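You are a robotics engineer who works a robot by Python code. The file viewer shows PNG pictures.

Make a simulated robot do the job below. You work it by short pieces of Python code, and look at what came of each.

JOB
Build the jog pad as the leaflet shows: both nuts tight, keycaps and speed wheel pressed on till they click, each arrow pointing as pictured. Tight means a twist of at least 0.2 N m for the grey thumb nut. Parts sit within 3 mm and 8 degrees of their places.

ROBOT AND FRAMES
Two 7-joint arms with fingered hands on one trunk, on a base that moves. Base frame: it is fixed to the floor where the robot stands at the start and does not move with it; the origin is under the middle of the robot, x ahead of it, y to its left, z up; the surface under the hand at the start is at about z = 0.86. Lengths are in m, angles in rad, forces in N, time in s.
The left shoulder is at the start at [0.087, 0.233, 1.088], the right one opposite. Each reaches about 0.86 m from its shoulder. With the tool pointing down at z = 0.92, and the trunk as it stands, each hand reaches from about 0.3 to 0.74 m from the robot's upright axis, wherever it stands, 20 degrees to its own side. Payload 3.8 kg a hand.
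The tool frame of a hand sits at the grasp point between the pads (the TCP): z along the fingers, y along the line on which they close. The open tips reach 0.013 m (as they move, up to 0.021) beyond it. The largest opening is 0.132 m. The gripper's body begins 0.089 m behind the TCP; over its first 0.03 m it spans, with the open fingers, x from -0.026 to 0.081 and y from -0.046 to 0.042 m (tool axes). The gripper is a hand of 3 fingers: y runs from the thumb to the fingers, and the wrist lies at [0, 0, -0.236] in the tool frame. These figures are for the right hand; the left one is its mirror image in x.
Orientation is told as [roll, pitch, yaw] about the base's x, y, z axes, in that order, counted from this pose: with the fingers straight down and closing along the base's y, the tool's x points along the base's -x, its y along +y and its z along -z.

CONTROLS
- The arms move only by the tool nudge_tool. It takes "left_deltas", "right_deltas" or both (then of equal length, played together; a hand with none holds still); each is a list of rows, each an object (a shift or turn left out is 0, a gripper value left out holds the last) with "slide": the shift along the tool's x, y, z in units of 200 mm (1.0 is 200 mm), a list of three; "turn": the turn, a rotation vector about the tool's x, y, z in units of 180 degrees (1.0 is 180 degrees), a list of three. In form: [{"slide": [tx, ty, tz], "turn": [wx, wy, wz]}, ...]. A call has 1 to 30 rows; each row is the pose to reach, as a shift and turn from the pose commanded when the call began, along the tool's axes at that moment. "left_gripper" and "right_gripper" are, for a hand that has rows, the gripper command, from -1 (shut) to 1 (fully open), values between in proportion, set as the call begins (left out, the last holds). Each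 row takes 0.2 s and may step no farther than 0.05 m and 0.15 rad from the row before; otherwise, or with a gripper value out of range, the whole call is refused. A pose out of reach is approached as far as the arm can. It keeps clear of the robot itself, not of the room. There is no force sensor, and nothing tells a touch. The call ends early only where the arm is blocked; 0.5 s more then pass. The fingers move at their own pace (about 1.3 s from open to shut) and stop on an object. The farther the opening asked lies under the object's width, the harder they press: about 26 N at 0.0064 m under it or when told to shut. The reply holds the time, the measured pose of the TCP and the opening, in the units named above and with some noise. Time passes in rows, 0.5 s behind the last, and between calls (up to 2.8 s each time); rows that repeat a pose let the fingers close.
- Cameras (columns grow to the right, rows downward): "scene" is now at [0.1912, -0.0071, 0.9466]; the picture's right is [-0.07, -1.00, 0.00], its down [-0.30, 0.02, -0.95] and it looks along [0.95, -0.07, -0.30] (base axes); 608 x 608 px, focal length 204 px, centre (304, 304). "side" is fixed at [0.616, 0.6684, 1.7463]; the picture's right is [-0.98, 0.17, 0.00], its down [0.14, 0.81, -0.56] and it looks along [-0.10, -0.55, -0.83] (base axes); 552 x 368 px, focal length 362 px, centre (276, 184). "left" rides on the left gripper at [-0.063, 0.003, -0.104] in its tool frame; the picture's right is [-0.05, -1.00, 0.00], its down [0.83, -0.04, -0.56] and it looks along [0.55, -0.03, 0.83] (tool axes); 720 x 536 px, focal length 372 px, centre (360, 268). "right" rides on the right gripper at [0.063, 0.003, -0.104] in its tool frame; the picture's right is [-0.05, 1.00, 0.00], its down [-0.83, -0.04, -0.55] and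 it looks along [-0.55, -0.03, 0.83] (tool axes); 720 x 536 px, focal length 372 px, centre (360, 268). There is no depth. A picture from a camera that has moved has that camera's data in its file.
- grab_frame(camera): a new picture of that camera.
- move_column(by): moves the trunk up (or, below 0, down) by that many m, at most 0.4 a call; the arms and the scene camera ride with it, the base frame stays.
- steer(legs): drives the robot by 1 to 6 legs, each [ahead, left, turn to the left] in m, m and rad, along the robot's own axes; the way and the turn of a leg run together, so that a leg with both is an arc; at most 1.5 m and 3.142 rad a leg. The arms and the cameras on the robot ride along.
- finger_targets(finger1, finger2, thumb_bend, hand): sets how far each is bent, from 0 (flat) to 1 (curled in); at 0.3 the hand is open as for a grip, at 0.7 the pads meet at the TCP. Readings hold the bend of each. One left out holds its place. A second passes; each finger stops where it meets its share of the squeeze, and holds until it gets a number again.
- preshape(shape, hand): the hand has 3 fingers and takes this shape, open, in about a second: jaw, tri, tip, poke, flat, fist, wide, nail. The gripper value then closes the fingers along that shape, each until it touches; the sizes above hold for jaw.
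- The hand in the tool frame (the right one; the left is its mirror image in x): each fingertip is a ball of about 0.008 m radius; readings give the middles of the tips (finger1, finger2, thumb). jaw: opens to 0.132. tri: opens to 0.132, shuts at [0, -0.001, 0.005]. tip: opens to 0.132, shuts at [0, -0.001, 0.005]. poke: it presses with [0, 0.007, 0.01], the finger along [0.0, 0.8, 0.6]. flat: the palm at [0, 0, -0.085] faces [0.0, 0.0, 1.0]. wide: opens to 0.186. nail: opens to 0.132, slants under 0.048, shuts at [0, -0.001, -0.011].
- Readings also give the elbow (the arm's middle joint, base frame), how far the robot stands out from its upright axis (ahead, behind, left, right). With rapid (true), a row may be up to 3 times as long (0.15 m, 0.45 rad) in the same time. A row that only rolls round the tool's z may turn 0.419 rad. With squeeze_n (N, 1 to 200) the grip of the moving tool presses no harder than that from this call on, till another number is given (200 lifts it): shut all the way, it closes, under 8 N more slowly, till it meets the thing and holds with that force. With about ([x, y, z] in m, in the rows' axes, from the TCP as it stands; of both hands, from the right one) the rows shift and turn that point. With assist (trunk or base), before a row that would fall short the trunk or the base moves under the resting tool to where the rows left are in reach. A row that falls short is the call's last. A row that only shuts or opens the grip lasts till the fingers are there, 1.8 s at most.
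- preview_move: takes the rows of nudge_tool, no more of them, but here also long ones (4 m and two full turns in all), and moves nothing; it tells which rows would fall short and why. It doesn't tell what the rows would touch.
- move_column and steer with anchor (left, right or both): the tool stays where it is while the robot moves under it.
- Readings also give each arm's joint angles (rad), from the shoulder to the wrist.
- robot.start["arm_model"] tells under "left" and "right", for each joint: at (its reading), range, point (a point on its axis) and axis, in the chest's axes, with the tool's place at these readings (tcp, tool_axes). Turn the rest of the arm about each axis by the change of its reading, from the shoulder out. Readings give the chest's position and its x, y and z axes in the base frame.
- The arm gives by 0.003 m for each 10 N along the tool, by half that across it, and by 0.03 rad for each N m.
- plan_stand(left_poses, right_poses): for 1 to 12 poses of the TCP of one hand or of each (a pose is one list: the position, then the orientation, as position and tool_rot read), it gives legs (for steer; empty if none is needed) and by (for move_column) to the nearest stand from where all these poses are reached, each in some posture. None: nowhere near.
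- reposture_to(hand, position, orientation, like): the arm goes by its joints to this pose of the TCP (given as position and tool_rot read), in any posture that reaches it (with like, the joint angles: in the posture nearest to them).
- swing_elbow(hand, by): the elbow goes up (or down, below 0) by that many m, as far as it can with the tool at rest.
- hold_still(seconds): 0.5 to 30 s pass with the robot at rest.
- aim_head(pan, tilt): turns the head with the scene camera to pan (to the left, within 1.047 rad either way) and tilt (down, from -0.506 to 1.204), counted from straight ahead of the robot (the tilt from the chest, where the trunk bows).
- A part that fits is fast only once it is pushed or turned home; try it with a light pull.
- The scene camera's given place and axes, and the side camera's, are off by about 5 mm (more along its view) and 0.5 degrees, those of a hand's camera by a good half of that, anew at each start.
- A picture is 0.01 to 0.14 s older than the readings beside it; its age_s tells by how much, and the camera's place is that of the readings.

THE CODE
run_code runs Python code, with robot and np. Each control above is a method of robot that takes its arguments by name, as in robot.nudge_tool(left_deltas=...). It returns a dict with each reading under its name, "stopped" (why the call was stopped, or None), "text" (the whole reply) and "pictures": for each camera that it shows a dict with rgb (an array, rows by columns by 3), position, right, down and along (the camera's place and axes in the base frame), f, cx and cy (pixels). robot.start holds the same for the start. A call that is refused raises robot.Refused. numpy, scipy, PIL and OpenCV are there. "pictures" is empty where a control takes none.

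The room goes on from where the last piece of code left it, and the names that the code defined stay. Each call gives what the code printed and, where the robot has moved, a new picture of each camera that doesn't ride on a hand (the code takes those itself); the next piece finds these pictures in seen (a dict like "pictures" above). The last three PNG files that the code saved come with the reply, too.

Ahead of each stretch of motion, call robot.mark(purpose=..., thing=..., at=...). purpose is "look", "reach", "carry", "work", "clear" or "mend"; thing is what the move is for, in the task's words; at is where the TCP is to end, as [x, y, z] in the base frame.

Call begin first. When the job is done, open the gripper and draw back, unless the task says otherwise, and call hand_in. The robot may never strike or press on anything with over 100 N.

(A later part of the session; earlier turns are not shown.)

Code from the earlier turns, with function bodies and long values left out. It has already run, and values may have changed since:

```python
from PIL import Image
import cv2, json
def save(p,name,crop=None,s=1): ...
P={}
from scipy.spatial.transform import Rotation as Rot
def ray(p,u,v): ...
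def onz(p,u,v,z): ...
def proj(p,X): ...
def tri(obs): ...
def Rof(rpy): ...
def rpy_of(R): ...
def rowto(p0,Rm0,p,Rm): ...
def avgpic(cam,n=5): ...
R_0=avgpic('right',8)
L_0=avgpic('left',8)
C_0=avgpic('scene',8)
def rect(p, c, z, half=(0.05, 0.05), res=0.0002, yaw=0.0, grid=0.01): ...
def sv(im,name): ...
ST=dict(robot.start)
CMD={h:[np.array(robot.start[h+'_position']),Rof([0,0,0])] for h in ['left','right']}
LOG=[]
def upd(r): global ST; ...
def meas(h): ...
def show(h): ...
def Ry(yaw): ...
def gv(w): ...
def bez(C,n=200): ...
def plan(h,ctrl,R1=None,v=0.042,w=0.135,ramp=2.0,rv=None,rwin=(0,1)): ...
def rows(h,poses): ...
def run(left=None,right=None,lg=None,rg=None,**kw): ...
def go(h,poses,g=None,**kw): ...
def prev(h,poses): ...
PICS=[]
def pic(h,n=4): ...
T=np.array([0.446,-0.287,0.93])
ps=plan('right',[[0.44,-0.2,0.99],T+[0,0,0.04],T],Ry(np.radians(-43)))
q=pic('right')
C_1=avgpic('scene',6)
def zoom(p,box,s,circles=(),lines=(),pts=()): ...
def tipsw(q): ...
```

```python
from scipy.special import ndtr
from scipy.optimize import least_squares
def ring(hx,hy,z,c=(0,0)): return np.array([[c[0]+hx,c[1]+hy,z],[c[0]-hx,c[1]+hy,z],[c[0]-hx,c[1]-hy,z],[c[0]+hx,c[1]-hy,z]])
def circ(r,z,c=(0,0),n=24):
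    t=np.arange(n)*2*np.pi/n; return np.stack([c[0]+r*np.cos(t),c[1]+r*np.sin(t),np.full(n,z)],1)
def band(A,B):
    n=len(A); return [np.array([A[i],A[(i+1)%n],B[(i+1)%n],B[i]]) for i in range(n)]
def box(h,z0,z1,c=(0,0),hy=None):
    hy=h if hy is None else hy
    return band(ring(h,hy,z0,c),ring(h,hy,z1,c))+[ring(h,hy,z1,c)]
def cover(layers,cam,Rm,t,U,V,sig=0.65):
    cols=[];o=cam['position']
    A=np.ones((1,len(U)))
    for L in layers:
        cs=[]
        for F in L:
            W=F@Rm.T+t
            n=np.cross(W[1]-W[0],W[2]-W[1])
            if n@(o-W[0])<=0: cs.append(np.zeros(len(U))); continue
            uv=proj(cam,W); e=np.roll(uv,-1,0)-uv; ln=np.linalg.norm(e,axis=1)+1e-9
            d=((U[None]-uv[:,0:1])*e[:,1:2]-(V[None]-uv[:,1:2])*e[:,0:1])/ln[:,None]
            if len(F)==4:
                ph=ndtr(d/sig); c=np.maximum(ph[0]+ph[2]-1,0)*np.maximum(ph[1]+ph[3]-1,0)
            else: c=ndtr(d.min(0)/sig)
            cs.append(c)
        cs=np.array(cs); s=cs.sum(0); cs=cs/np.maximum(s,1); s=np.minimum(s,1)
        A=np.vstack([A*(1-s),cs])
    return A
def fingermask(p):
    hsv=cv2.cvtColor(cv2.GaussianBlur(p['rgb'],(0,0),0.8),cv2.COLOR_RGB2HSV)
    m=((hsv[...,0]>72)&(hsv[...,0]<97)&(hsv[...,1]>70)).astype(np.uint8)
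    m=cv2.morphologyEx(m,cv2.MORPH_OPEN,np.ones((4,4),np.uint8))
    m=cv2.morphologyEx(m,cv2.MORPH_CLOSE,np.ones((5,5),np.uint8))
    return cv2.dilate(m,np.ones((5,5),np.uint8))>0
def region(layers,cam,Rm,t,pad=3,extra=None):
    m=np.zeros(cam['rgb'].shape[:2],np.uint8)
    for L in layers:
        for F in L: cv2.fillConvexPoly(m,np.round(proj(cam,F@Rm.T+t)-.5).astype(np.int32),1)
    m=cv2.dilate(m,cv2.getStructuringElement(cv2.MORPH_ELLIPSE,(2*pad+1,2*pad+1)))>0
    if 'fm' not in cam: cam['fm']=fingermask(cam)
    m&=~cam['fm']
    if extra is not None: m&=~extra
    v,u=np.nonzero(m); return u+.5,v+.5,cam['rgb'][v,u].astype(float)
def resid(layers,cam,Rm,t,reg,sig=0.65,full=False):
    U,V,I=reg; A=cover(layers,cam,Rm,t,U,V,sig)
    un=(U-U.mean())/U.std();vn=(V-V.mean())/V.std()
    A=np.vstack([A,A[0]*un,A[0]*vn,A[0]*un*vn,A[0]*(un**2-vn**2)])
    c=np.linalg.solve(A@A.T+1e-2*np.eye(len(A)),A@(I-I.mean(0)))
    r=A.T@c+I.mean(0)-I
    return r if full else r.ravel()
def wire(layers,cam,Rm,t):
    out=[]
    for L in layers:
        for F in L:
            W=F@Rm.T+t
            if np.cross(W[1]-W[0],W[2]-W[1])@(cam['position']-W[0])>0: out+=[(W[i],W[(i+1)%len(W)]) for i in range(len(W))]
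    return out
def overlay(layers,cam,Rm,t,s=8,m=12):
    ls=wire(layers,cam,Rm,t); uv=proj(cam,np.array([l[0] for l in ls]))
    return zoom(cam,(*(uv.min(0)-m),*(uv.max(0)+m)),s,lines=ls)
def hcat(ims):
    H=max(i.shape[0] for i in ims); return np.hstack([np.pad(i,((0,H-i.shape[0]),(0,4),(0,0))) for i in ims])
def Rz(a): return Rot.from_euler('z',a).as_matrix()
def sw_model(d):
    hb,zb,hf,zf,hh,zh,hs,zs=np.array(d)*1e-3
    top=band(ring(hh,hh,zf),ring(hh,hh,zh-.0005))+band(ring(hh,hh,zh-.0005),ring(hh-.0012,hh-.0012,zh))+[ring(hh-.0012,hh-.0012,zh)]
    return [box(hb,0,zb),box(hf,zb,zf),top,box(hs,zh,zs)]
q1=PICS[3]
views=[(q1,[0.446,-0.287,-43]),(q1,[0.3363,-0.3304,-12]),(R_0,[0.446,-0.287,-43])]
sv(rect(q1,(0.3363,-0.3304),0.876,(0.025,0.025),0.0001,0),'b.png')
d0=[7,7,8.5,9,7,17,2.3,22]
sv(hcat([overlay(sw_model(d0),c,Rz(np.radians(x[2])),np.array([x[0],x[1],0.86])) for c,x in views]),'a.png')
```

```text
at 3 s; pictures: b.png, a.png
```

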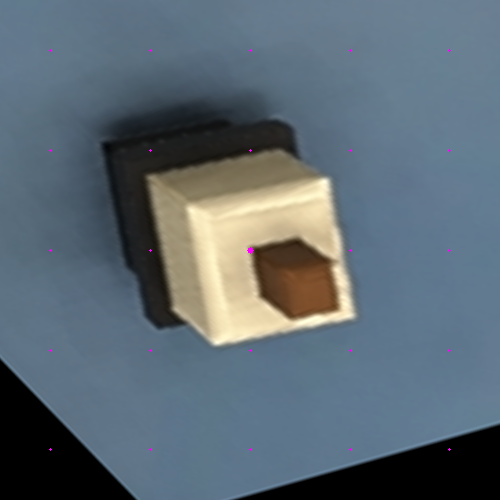

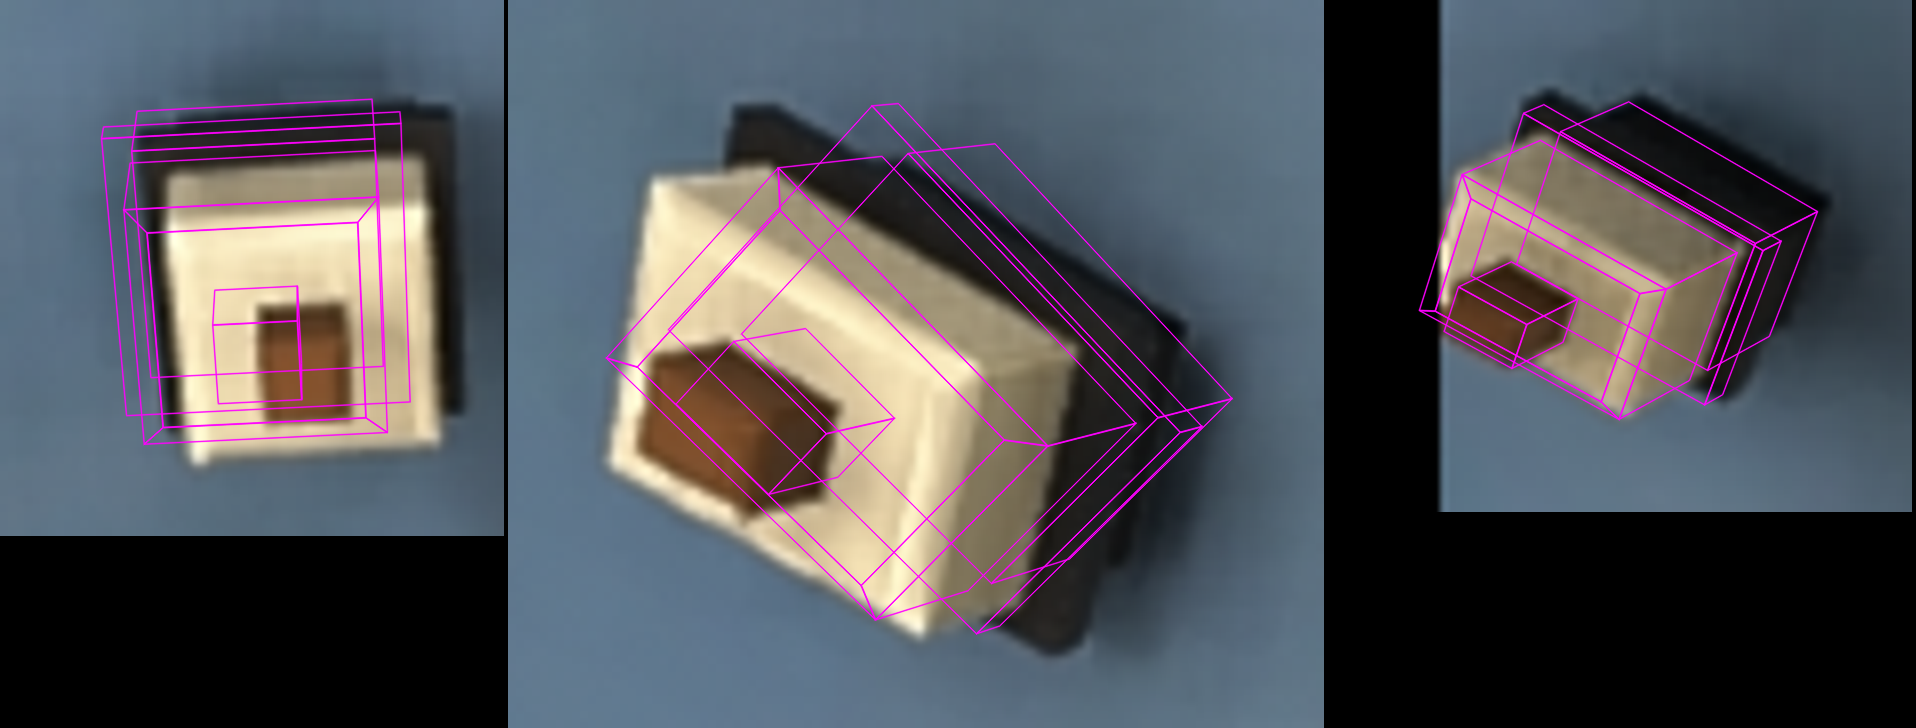

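```python
import time
views=[(q1,[0.4470,-0.2845,-43]),(q1,[0.3348,-0.3320,11]),(R_0,[0.4455,-0.2865,-43])]
x=np.r_[d0,np.array([[v[1][0]*1e3,v[1][1]*1e3,v[1][2]] for v in views]).ravel()]
def un(x,i): y=x[8+3*i:11+3*i]; return Rz(np.radians(y[2])),np.array([y[0]*1e-3,y[1]*1e-3,0.86])
t0=time.time()
for sig in [1.5,0.65]:
    regs=[region(sw_model(x[:8]),views[i][0],*un(x,i),pad=5 if sig>1 else 3) for i in range(3)]
    f=lambda dx:np.concatenate([resid(sw_model((x+dx)[:8]),views[i][0],*un(x+dx,i),regs[i],sig) for i in range(3)])
    s=least_squares(f,np.zeros(len(x)),diff_step=None,x_scale=1,max_nfev=15,loss='soft_l1',f_scale=15); x=x+s.x
    print(x,np.sqrt(np.mean(s.fun**2)),time.time()-t0)
sv(hcat([overlay(sw_model(x[:8]),views[i][0],*un(x,i)) for i in range(3)]),'a.png')
SWD=x[:8].copy()
```

```text
[   7.5165    6.4779    8.8244    9.5067    6.9157   18.4256    2.3771   24.1849  448.0781 -285.3357  -41.7825  335.9285 -331.5127   11.2055
  445.4881 -285.3863  -42.4894] 15.374730424564907 12.641281366348267
[   6.9438    7.2512    8.8394   10.3048    7.0868   18.6854    2.3767   24.4978  447.9916 -285.2634  -41.6551  336.0614 -331.3109   11.1368
  445.29   -284.9832  -42.2262] 12.143829722924067 19.700571537017822
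at 3 s; pictures: a.png
```

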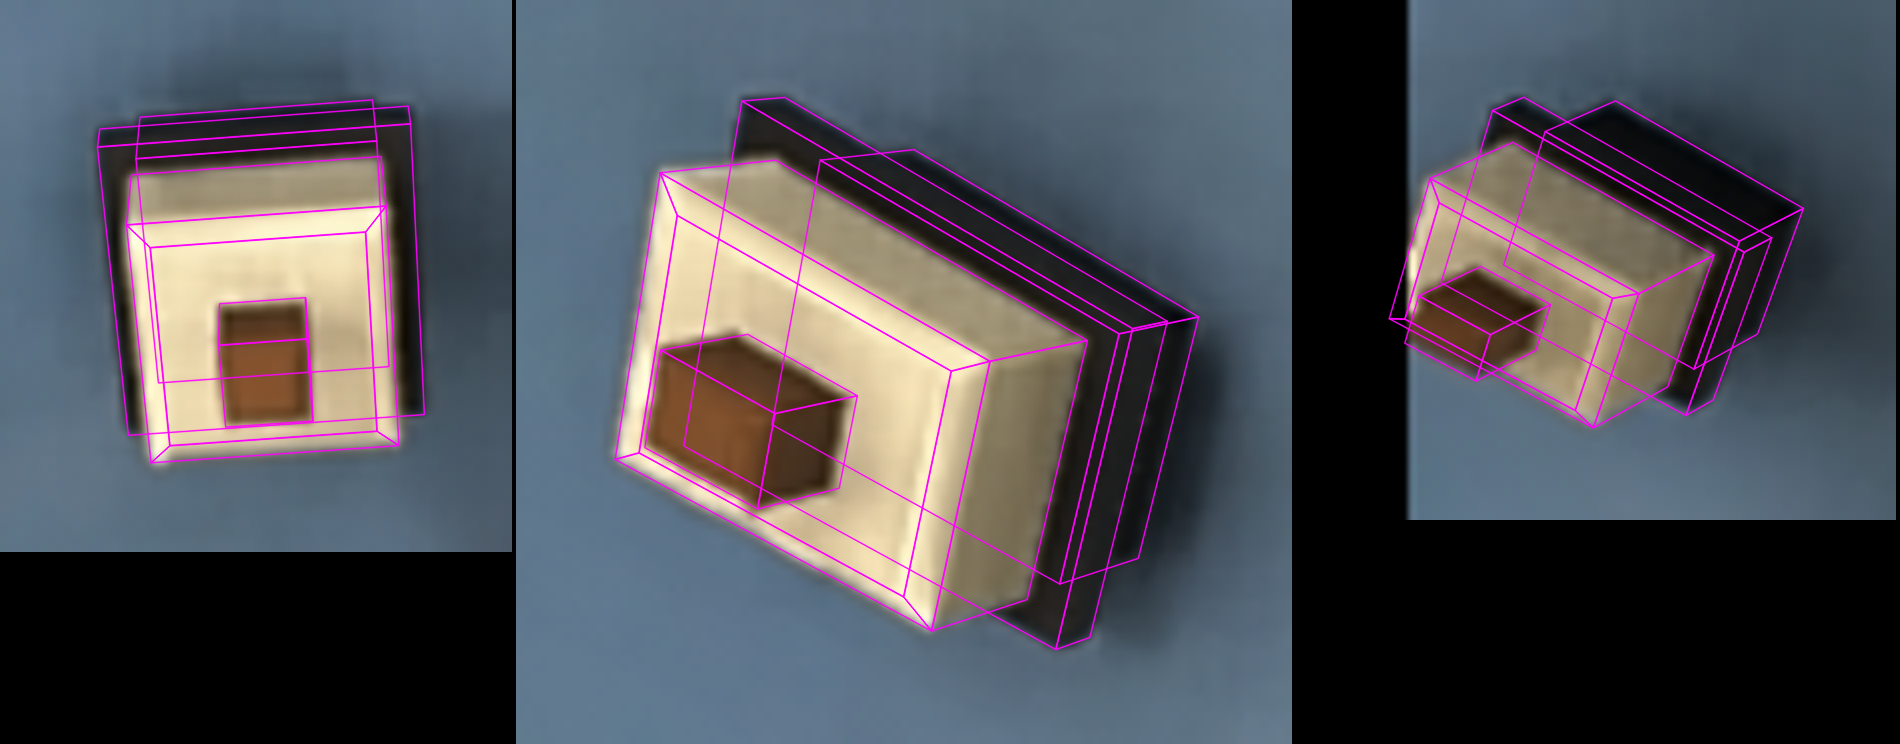

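```python
def sock_model(d):
    ho,hi,hc,H,ch=np.array(d)*1e-3   # outer, inner, chamfer mouth, height, chamfer depth; origin at top centre
    inner=[F[::-1] for F in band(ring(hi,hi,-H),ring(hi,hi,-ch))]+[ring(hi,hi,-H)]
    top=band(ring(ho,ho,-H),ring(ho,ho,0))+band(ring(ho,ho,0),ring(hc,hc,0))+band(ring(hc,hc,0),ring(hi,hi,-ch))
    return [inner,top]
def fit(layers,cam,Rm,t,free='xya',sigs=(1.5,0.65),extra=None,axes=np.eye(3),prior=None,nf=12,pad=3):
    # free: x y z shift (along axes), a yaw, r p tilts (about axes)
    idx=['xyzrpa'.index(c) for c in free]; t=np.array(t,float);Rm=Rm.copy()
    def ap(dx):
        v=np.zeros(6);v[idx]=dx
        return Rot.from_rotvec(axes@np.radians(v[3:])*3).as_matrix()@Rm,t+axes@v[:3]*1e-3
    for sig in sigs:
        reg=region(layers,cam,Rm,t,pad=int(pad+2*(sig-0.65)+.5),extra=extra)
        if len(reg[0])<200: return Rm,t,999
        s=least_squares(lambda dx:resid(layers,cam,*ap(dx),reg,sig),np.zeros(len(idx)),max_nfev=nf,loss='soft_l1',f_scale=15,xtol=1e-3,ftol=1e-5)
        Rm,t=ap(s.x)
    return Rm,t,float(np.sqrt(np.mean(s.fun**2)))
def yawof(Rm): return np.degrees(np.arctan2(Rm[1,0],Rm[0,0]))
PY=-0.177
def padpt(c,x,y,z=0,yaw=None): return np.array(c)+Rz(PY if yaw is None else yaw)@np.array([x,y,z])
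SOCK={(i,j):(0.02-0.04*i,0.057-0.038*j) for i in range(2) for j in range(4)}  # i=0 far row, j=0 left
cR=np.array([0.47,-0.03,0.885])+Rz(-0.17)@np.array([-0.0012,0.0352,0]); cL=np.array([0.47,-0.03,0.885])+Rz(-0.17)@np.array([0.0015,0.0365,0])
d=np.array([11,7.3,9,7,1.5])
vs=[(R_0,cR,k) for k in [(0,1),(1,1),(0,3),(1,3)]]+[(L_0,cL,k) for k in [(0,0),(1,2)]]
ts=[fit(sock_model(d),c,Rz(PY),padpt(cc,*SOCK[k]),'xy')[1] for c,cc,k in vs]
x=np.r_[d,np.array(ts)[:,:2].ravel()*1e3]
un=lambda x,i:(Rz(PY),np.r_[x[5+2*i:7+2*i]*1e-3,0.885])
regs=[region(sock_model(d),vs[i][0],*un(x,i)) for i in range(len(vs))]
s=least_squares(lambda dx:np.concatenate([resid(sock_model((x+dx)[:5]),vs[i][0],*un(x+dx,i),regs[i]) for i in range(len(vs))]),np.zeros(len(x)),max_nfev=10,loss='soft_l1',f_scale=15);x=x+s.x
print(x,np.sqrt(np.mean(s.fun**2))); SKD=x[:5].copy()
sv(hcat([overlay(sock_model(SKD),vs[i][0],*un(x,i),m=5) for i in [0,1,3,4]]),'a.png')
```

```text
[ 10.886    7.2415   8.0666   7.3289   0.2197 497.5361  19.8974 458.3849  26.8998 484.1314 -54.4375 445.0483 -47.4248 506.9663  56.8984 454.7191
 -10.4614] 4.3173039227445305
at 3 s; pictures: a.png
```

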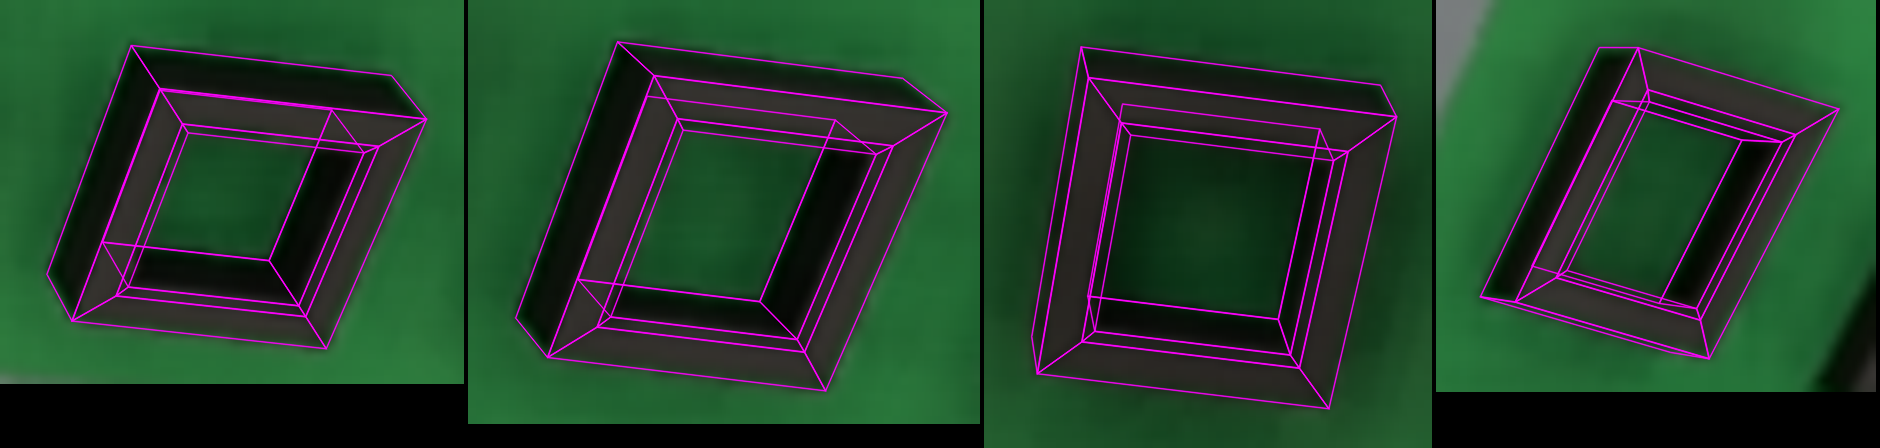

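```python
OBS=[]  # (pic, name, u, v, sigma)
def addobs(p,name,X=None,uv=None,s=0.3):
    uv=proj(p,X) if uv is None else uv
    OBS.append((p,name,float(uv[0]),float(uv[1]),s))
for c,cc,ks in [(R_0,cR,[(0,1),(1,1),(0,2),(1,2),(0,3),(1,3)]),(L_0,cL,[(0,0),(1,0),(0,1),(1,1),(0,2),(1,2),(1,3)])]:
    for k in ks:
        _,t,e=fit(sock_model(SKD),c,Rz(PY),padpt(cc,*SOCK[k]),'xy'); addobs(c,('sock',k),t,s=0.2)
addobs(q1,'sw7',[0.44799,-0.28526,0.8787]);addobs(R_0,'sw7',[0.44529,-0.28498,0.8787])
addobs(q1,'sw8',[0.33606,-0.33131,0.8787])
sv(hcat([overlay(sw_model(SWD),C_1,Rz(np.radians(-42)),np.array([0.4463,-0.2885,0.86]),s=16),zoom(q1,(560,0,720,90),6),zoom(R_0,(190,60,290,280),4)]),'a.png')
sv(hcat([zoom(q1,(415,390,560,536),6),zoom(R_0,(0,370,60,500),7)]),'b.png')
```

```text
at 3 s; pictures: b.png
```

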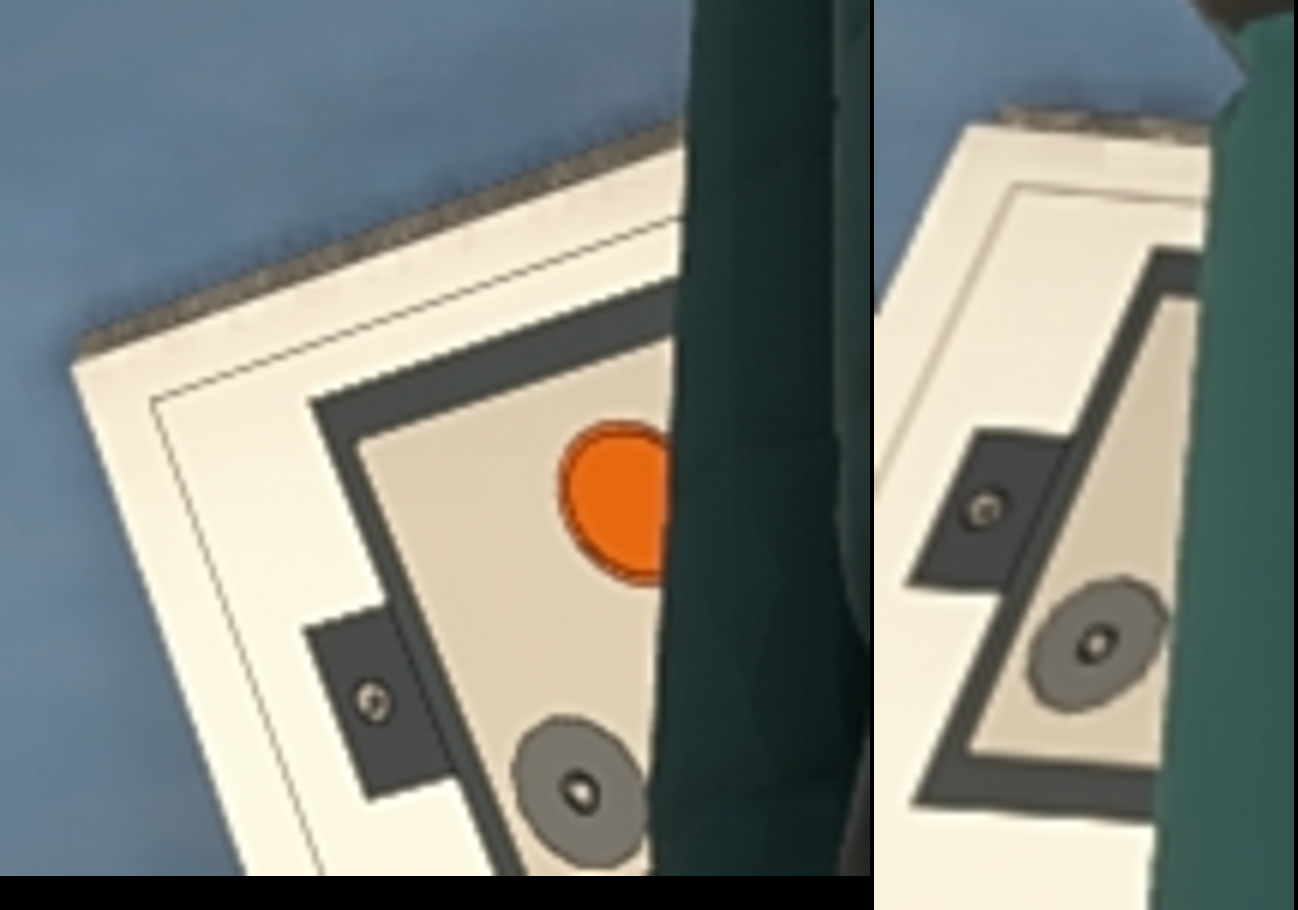

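```python
for n,a,b in [('lf1',(427,451.2),(13.1,388)),('lf2',(440.5,457),(20.1,396.3)),('lf3',(466.7,456.8),(39.9,405.3)),('lf4',(477.3,506.8),(15.9,442.7)),('lf5',(511.8,522),(31.9,461.9))]:
    addobs(q1,n,uv=a,s=0.5);addobs(R_0,n,uv=b,s=0.5)
CAL={'left':np.zeros(6),'right':np.zeros(6)}
def corr(p,cal=None,dv=None):
    # camera with mount correction (tool frame: mm, mrad) and optional pose correction of the view (base frame)
    if 'raw' in p: p=p['raw']
    cal=CAL[p['hand']] if cal is None else cal
    q=dict(p); q['raw']=p
    dR=Rot.from_rotvec(p['R']@cal[3:]*1e-3).as_matrix(); pos=p['position']+p['R']@cal[:3]*1e-3
    if dv is not None:
        D=Rot.from_rotvec(dv[3:]*1e-3).as_matrix(); dR=D@dR; pos=p['tcp']+D@(pos-p['tcp'])+dv[:3]*1e-3
    q['position']=pos
    ax=np.array([p['right'],p['down'],p['along']]); u_,_,v_=np.linalg.svd(ax); ax=u_@v_
    q['right'],q['down'],q['along']=ax@dR.T
    return q
PAD=np.array([0.4714,0.0045,0.8838,-0.177])
TIPOBS=[]  # (pic, tip index, u, v, sigma)
for i,du,dv_ in [(2,13.9,-7),(0,14,2),(1,12.1,-1)]:
    uv=proj(R_0,tipsw(R_0)[i])+[du,dv_]; TIPOBS.append((R_0,i,uv[0],uv[1],2.5))
def BA(obs=None,verbose=True):
    global PAD,PTS
    obs=OBS if obs is None else obs
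    raw=lambda p:p.get('raw',p)
    ids=sorted({raw(o[0])['id'] for o in obs}); names=[]
    for o in obs:
        if not isinstance(o[1],tuple) and o[1] not in names and sum(1 for w in obs if w[1]==o[1])>1: names.append(o[1])
    obs=[o for o in obs if isinstance(o[1],tuple) or o[1] in names]
    X0=np.array([tri([(corr(o[0]),o[2],o[3]) for o in obs if o[1]==n])[0] for n in names]).reshape(-1,3)
    x0=np.r_[CAL['left'],CAL['right'],PAD*1e3,X0.ravel()*1e3,np.zeros(6*len(ids))]
    o1=16+3*len(names)
    def f(x):
        cal={'left':x[:6],'right':x[6:12]};pad=x[12:16]*1e-3;Rp=Rz(pad[3])
        cams={i:corr(PICS[i],cal[PICS[i]['hand']],x[o1+6*k:o1+6*k+6]) for k,i in enumerate(ids)}
        r=[]
        for p,n,u,v,s in obs:
            X=pad[:3]+Rp@np.r_[SOCK[n[1]],0] if isinstance(n,tuple) else x[16+3*names.index(n):19+3*names.index(n)]*1e-3
            r.append((proj(cams[raw(p)['id']],X)-[u,v])/s)
        for p,i,u,v,s in TIPOBS: r.append((proj(corr(p,cal[p['hand']]),tipsw(p)[i])-[u,v])/s)
        r.append(x[:12]/np.array([3,3,3,5,5,5]*2)); r.append(x[o1:]/np.tile([.3,.3,.3,1.2,1.2,1.2],len(ids)))
        return np.concatenate(r)
    s=least_squares(f,x0,loss='soft_l1',f_scale=2,max_nfev=25);x=s.x
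    CAL['left']=x[:6];CAL['right']=x[6:12];PAD=x[12:16]*1e-3
    PTS={n:x[16+3*i:19+3*i]*1e-3 for i,n in enumerate(names)}
    sd=np.sqrt(np.diag(np.linalg.pinv(s.J.T@s.J) if hasattr(s,'J') else np.linalg.pinv(s.jac.T@s.jac)))
    if verbose:
        print('left',x[:6].round(2),sd[:6].round(1));print('right',x[6:12].round(2),sd[6:12].round(1));print('pad',PAD,sd[12:16].round(1),'rms',np.sqrt(np.mean(s.fun[:2*len(obs)]**2)))
        print({n:(v*1e3).round(1).tolist() for n,v in PTS.items() if not n.startswith('lf')})
        for k,i in enumerate(ids): print(' view',i,x[o1+6*k:o1+6*k+6].round(2))
BA()
sv(overlay(sw_model(SWD),C_1,Rz(np.radians(-42)),PTS['sw7']-[0,0,0.0187],s=16),'a.png')
```

```text
left [ 0.99 -1.69 -0.51  1.67  1.89  1.89] [1.6 1.1 1.5 3.2 3.5 2.7]
right [-0.14 -3.79 -0.66  3.43  1.26 -0.18] [0.8 0.6 0.8 1.8 3.5 2.3]
pad [ 0.4752  0.0009  0.8838 -0.1768] [0.8 0.6 0.9 2.4] rms 0.15774474070881292
{'sw7': [444.4, -287.6, 881.8]}
 view 0 [-0.08  0.   -0.01  0.04  0.06 -0.21]
 view 1 [-0.01 -0.02  0.01 -0.07  0.09 -0.12]
 view 3 [ 0.09  0.01  0.    0.05 -0.   -0.  ]
at 3 s; pictures: a.png
```

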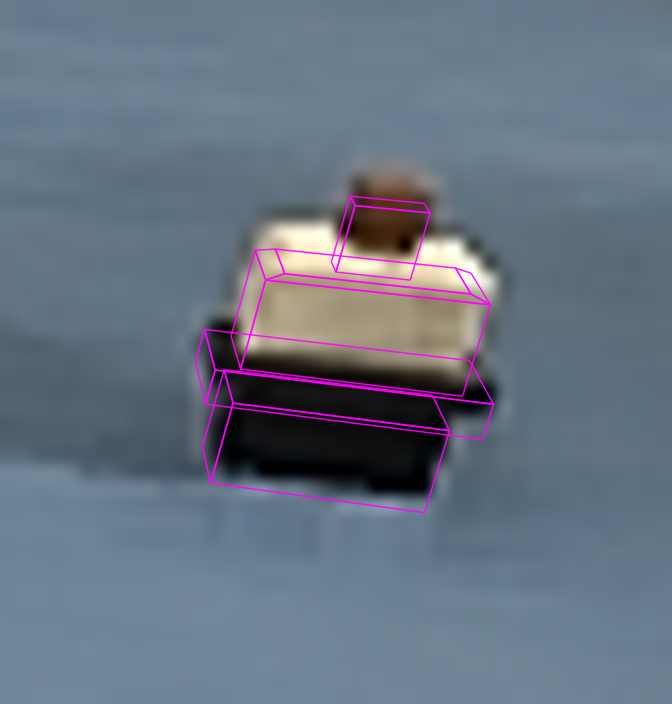

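```python
SWD=np.array([6.85,7.1,8.66,10.1,6.95,18.3,2.33,24.0]); SW=sw_model(SWD)
SKD=np.array([10.95,7.3,8.1,7.3,0.2]); SK=sock_model(SKD)
TZ=0.8633
Rm,t,e=fit(SW,corr(q1),Rz(np.radians(-42)),[0.4444,-0.2876,TZ],'xya'); print(t,yawof(Rm),e)
def off(h): return meas(h)[0]-CMD[h][0]
Rg=Ry(np.radians(yawof(Rm)))
T=t+[0,0,0.019]-Rg@np.array([0,-0.001,0])
robot.mark(purpose='reach',thing='switch',at=T.tolist())
Tc=T-off('right')
go('right',plan('right',[Tc+[0,0,0.025],Tc],Rg,v=0.02),gv(0.029)); show('right')
q2=pic('right'); c=corr(q2)
R2,t2,e=fit(SW,c,Rm,t,'xya'); print(t2,yawof(R2),e,'in tool',c['R'].T@(t2-c['tcp']))
R2,t2,e=fit(SW,c,Rm,t,'xyza'); print(t2,yawof(R2),e)
sv(zoom(c,(260,170,470,330),6,[(t,0.007) for t in tipsw(q2)],wire(SW,c,R2,t2)),'a.png')
sv(zoom(avgpic('scene'),(450,240,560,315),10),'b.png')
```

```text
[ 0.4443 -0.2877  0.8633] -41.617834931920626 13.519378028227083
t 4.5 right [ 0.4452 -0.2878  0.8837] [-0.002  0.    -0.726] err mm [0.9 0.  0.9] rot err [-0.0015  0.0013  0.0004] w 0.0293 bend [0.61, 0.61, 0.61] tips [[12.7, 22.9, 5.3], [-11.9, 22.1, 5.0], [-0.3, -23.8, 4.6]] q [1.754, 1.566, -1.169, 2.086, 1.731, -1.52, 0.105]
[ 0.4446 -0.2889  0.8633] -41.73427881604148 12.950247313159714 in tool [-0.0003 -0.0011  0.0204]
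[ 0.4444 -0.2887  0.8638] -41.72534889043879 12.819414636279662
at 4 s; pictures: scene, side, a.png, b.png
```

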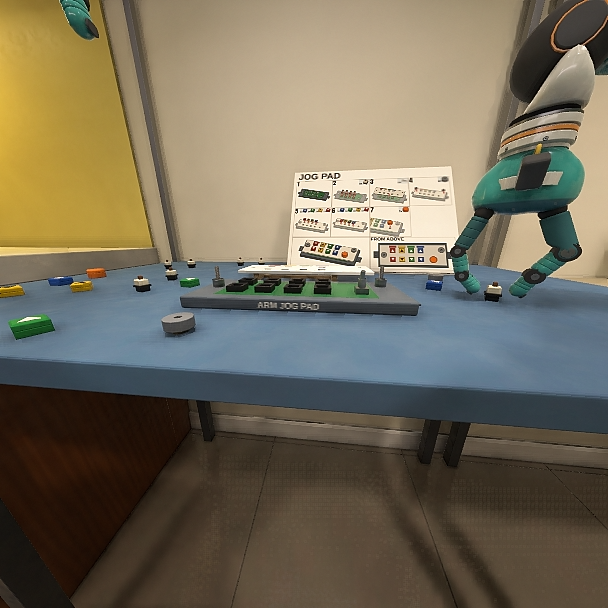

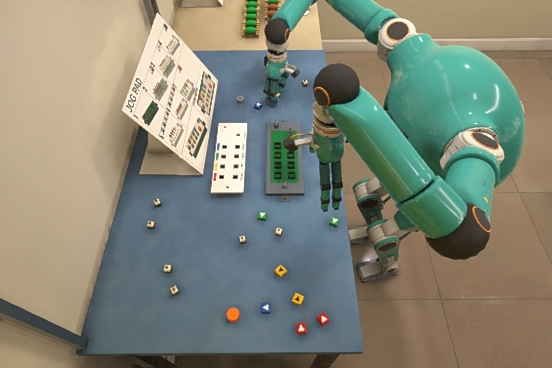

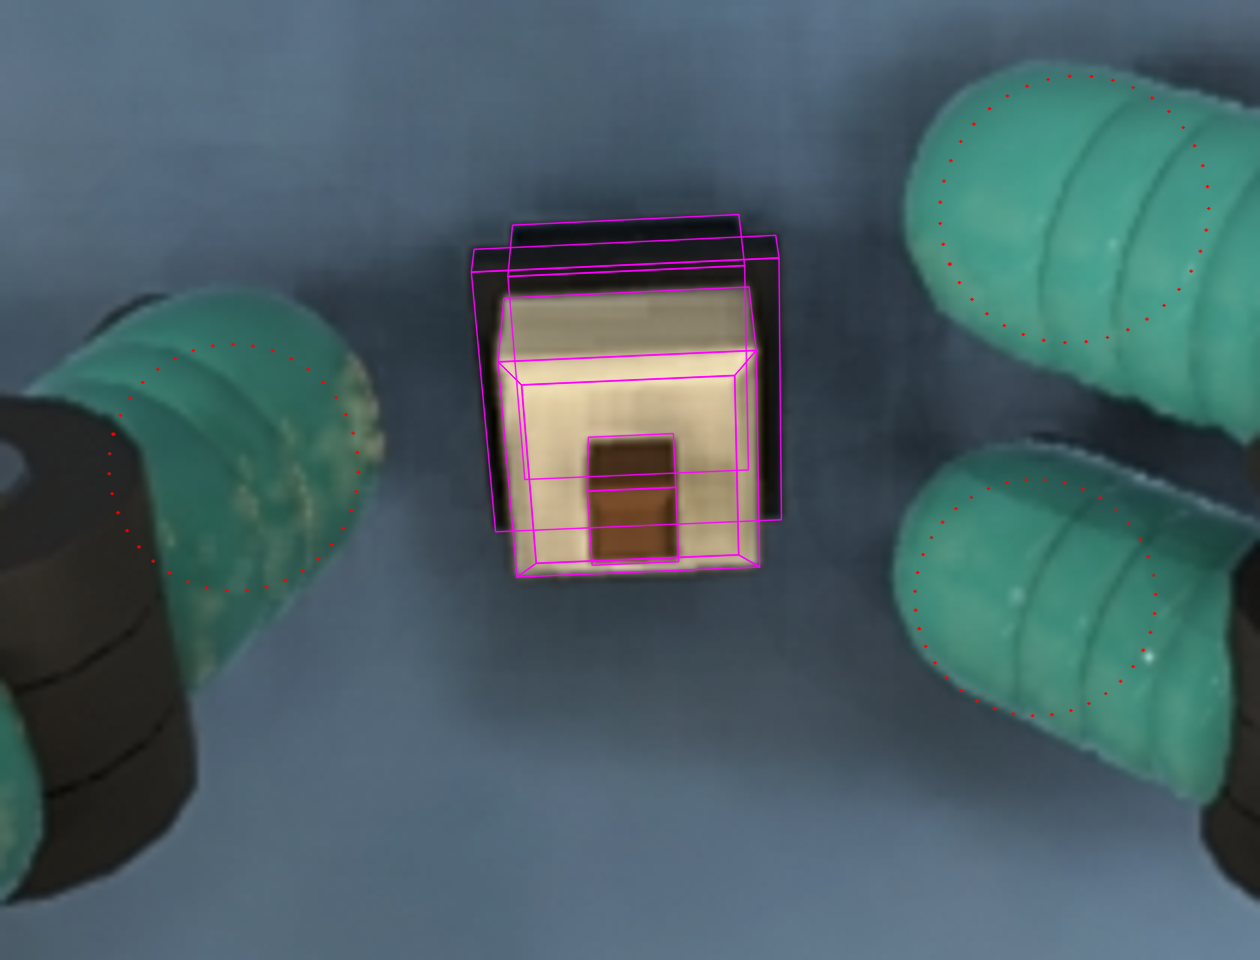

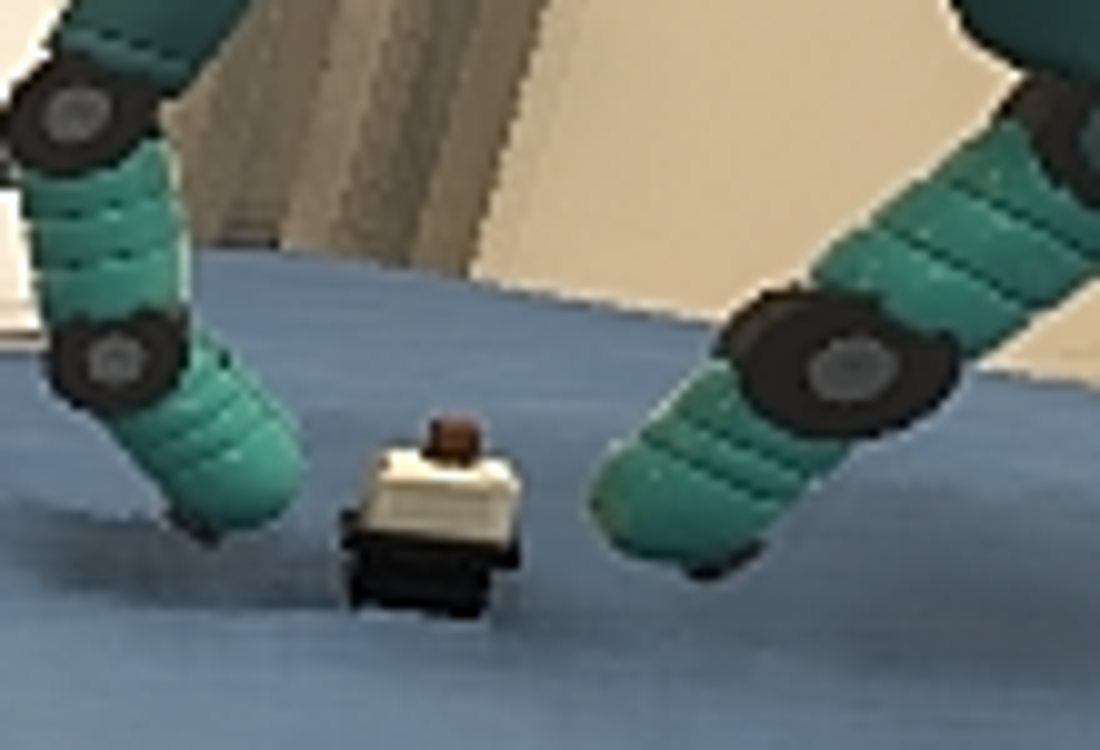

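```python
def hold(h,n=1): return [(CMD[h][0].copy(),CMD[h][1].copy())]*n
go('right',hold('right'),-1,squeeze_n=12); show('right')
q3=pic('right'); c=corr(q3)
R3,t3,e=fit(SW,c,R2,t2,'xyzrpa'); print(t3,Rot.from_matrix(R3).as_euler('xyz',degrees=True),e,'in tool',c['R'].T@(t3-c['tcp']))
sv(zoom(c,(280,170,450,330),6,[(t,0.008) for t in tipsw(q3)],wire(SW,c,R3,t3)),'a.png')
sv(zoom(avgpic('scene'),(450,240,560,315),10),'b.png')
```

```text
t 5.8 right [ 0.4453 -0.2879  0.8836] [-0.002  0.    -0.726] err mm [ 1.  -0.1  0.8] rot err [-0.0015  0.0013  0.0004] w 0.0068 bend [0.71, 0.68, 0.66] tips [[11.6, 4.9, 5.2], [-11.8, 11.5, 6.0], [-0.2, -15.3, 4.2]] q [1.754, 1.566, -1.168, 2.084, 1.731, -1.52, 0.105]
[ 0.4438 -0.2895  0.8632] [ -0.8504   0.7877 -51.646 ] 17.892376953723033 in tool [ 0.     -0.0022  0.0204]
at 6 s; pictures: scene, side, a.png, b.png
```

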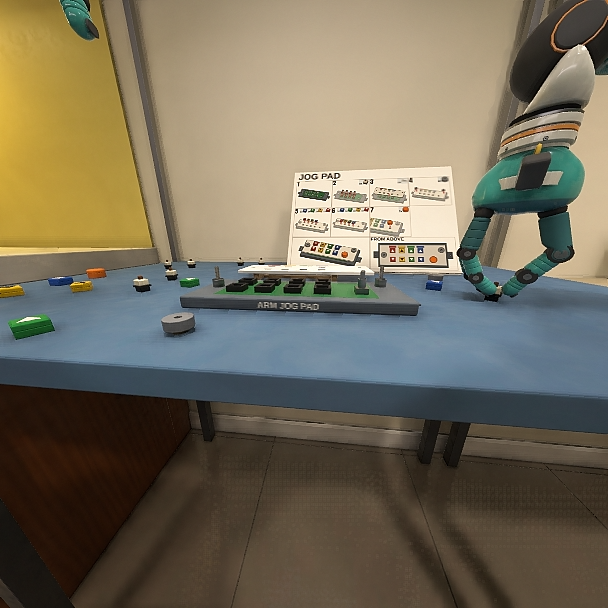

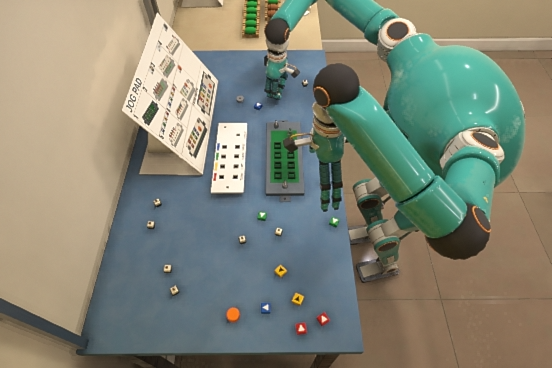

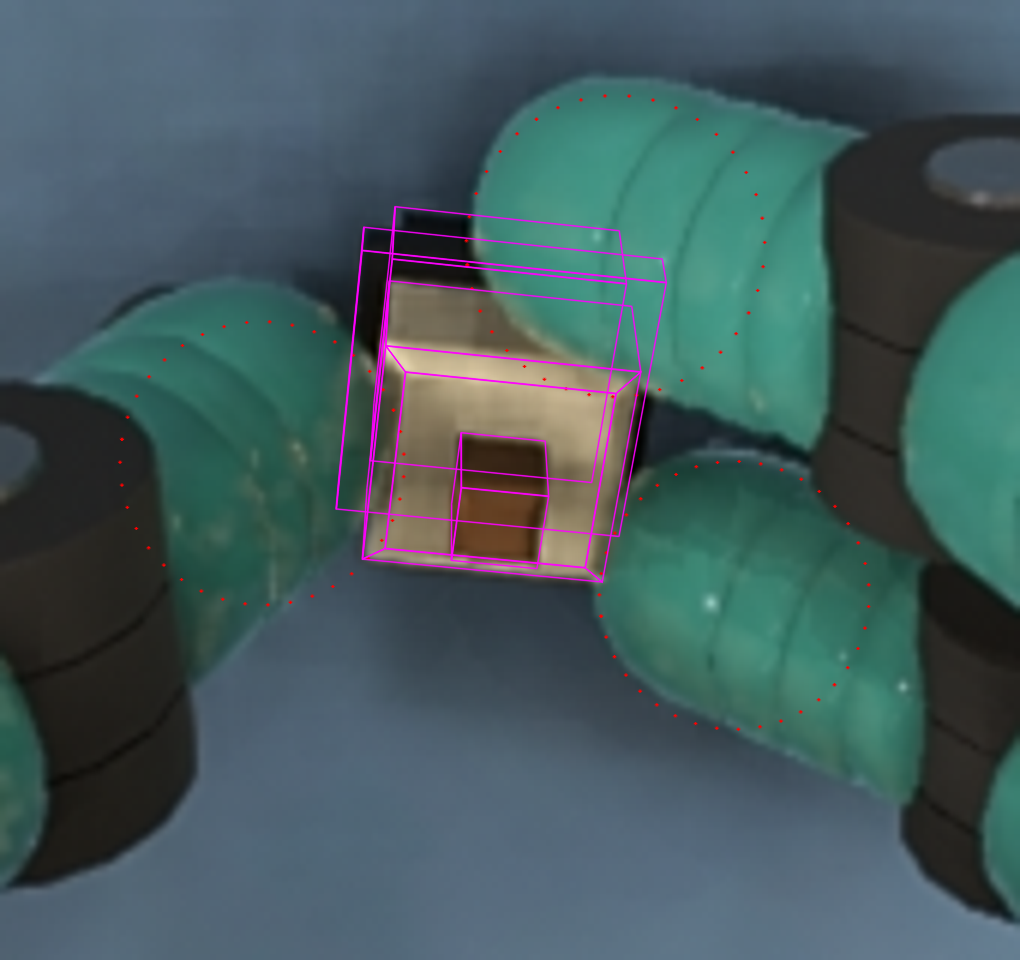

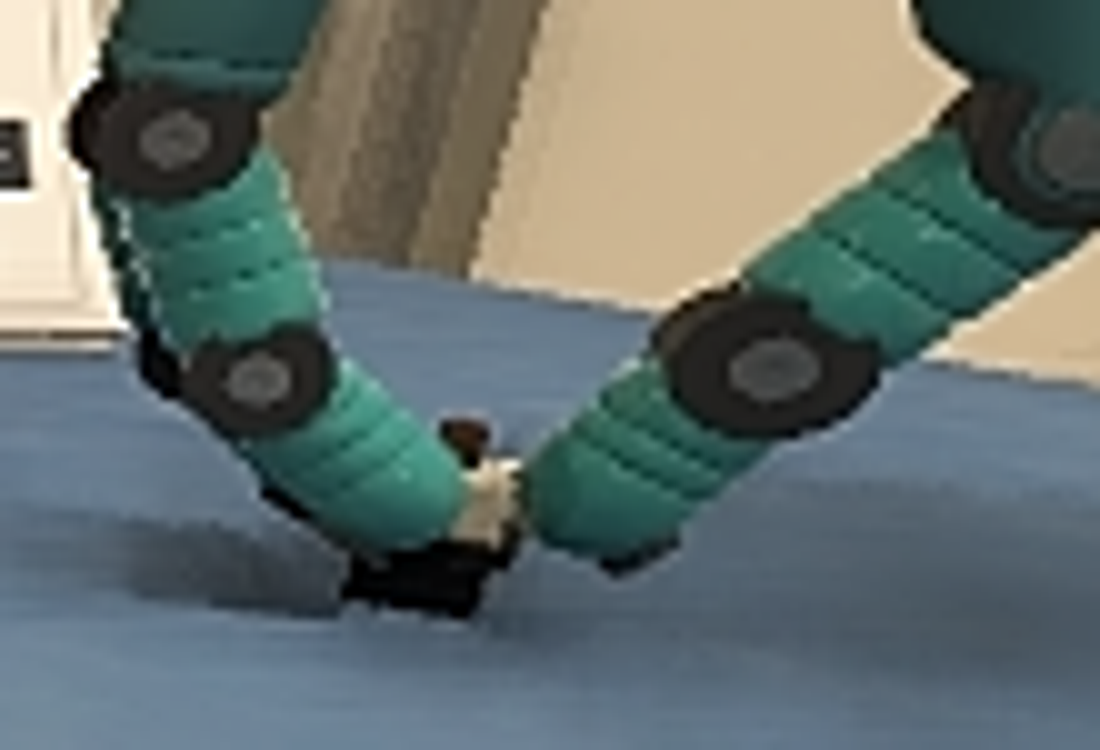

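```python
def sockpos(k): return padpt(PAD[:3],*SOCK[k],0,PAD[3])
def intool(c,Rm,t): return c['R'].T@Rm, c['R'].T@(t-c['tcp'])
Rh,th=intool(c,R3,t3)
# finger joint geometry from the scene picture (plane x=const in tool)
Cs=avgpic('scene'); 
def onplane(p,u,v,P0,n): o,d=ray(p,u,v); return o+d*((P0-o)@n)/(d@n)
for nm,(u,v),xo in [('f tip',(400,495),.012),('f dist',(258,378),.021),('f mid',(175,137),.022),('t dist',(772,367),.01),('t mid',(1070,145),.011),('t tip',(580,500),0)]:
    X=onplane(Cs,450+u/10,240+v/10+1.5,c['tcp']+c['R'][:,0]*xo,c['R'][:,0]); print(nm,(c['R'].T@(X-c['tcp'])*1e3).round(0))
Rp=Rz(PAD[3])
for nm,a,b in [('enc',(180+458/3.3,60+382/3.3),(150+1277/6,240+187/6+1.5)),('studR',(180+248/3.3,60+598/3.3),(150+1392/6,240+160/6+1.5))]:
    X,e=tri([(corr(R_0),*a),(P['scene'],*b)]); print(nm,X,Rp.T@(X-PAD[:3])*1e3,e)
k=(0,3); Rg=Ry(PAD[3]-np.radians(yawof(R3))+ST['right_tool_rot'][2])
T=sockpos(k)+[0,0,0.014]-Rg@th; print(T,rpy_of(Rg))
robot.mark(purpose='carry',thing='switch',at=(T-[0,0,0.021]).tolist())
p0=CMD['right'][0]
ps=plan('right',[p0+[0,0,0.07],T+[0,-0.03,0.06],T],Rg,v=0.035,ramp=2.5); print(np.array([p for p,_ in ps]))
```

```text
f tip [12.  4.  5.]
f dist [ 21.  22. -10.]
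f mid [ 22.  37. -41.]
t dist [ 10. -27. -16.]
t mid [ 11. -44. -43.]
t tip [  0. -15.   5.]
enc [ 0.4361 -0.0989  0.9069] [ -20.8765 -105.0652   23.1375] [array([1.7387, 0.5151]), array([0.7776, 0.0468])]
studR [ 0.4726 -0.1396  0.9072] [  22.2108 -138.7431   23.3751] [array([1.5048, 0.4041]), array([ 0.652 , -0.0115])]
[ 0.4849 -0.0566  0.9182] [ 0.      0.     -0.0014]
[[ 0.4444 -0.2872  0.8893]
 [ 0.446  -0.2792  0.9068]
 [ 0.4506 -0.2561  0.9262]
 [ 0.4562 -0.2272  0.9391]
 [ 0.4621 -0.1966  0.9471]
 [ 0.468  -0.1653  0.9512]
 [ 0.4737 -0.1336  0.9515]
 [ 0.4791 -0.1022  0.9471]
 [ 0.4833 -0.0741  0.9362]
 [ 0.4848 -0.0599  0.9236]
 [ 0.4849 -0.0566  0.9182]]
at 6 s; pictures: none, as the robot has not moved
```

```python
T=sockpos(k)+[0,0,0.006]-Rg@th
go('right',plan('right',[p0+[0,0,0.08],T+[0,-0.02,0.07],T],Rg,v=0.035,ramp=2.5)); show('right')
q4=pic('right'); c=corr(q4)
R4,t4,e=fit(SW,c,c['R']@Rh,c['tcp']+c['R']@th,'xyzrpa'); print(t4,Rot.from_matrix(R4).as_euler('xyz',degrees=True),e,'in tool',c['R'].T@(t4-c['tcp']))
save(q4,'b.png',None,2)
sv(zoom(c,(280,130,450,330),5,[],wire(SW,c,R4,t4)+wire(SK,c,Rz(PAD[3]),sockpos(k))),'a.png')
```

```text
t 8.5 right [ 0.4869 -0.0569  0.9111] [ 0.001  0.001 -0.002] err mm [ 2.  -0.3  0.9] rot err [ 0.001   0.001  -0.0006] w 0.0048 bend [0.73, 0.68, 0.67] tips [[12.8, 2.0, 2.2], [-11.8, 11.5, 6.0], [-0.2, -13.2, 2.9]] q [1.97, 0.857, -1.176, 1.763, 1.669, -1.677, -0.215]
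[ 0.5154 -0.0571  0.8461] [15.4039  1.2618 -1.34  ] 18.297737072982734 in tool [-0.0285 -0.0002  0.065 ]
at 9 s; pictures: scene, side, b.png, a.png
```

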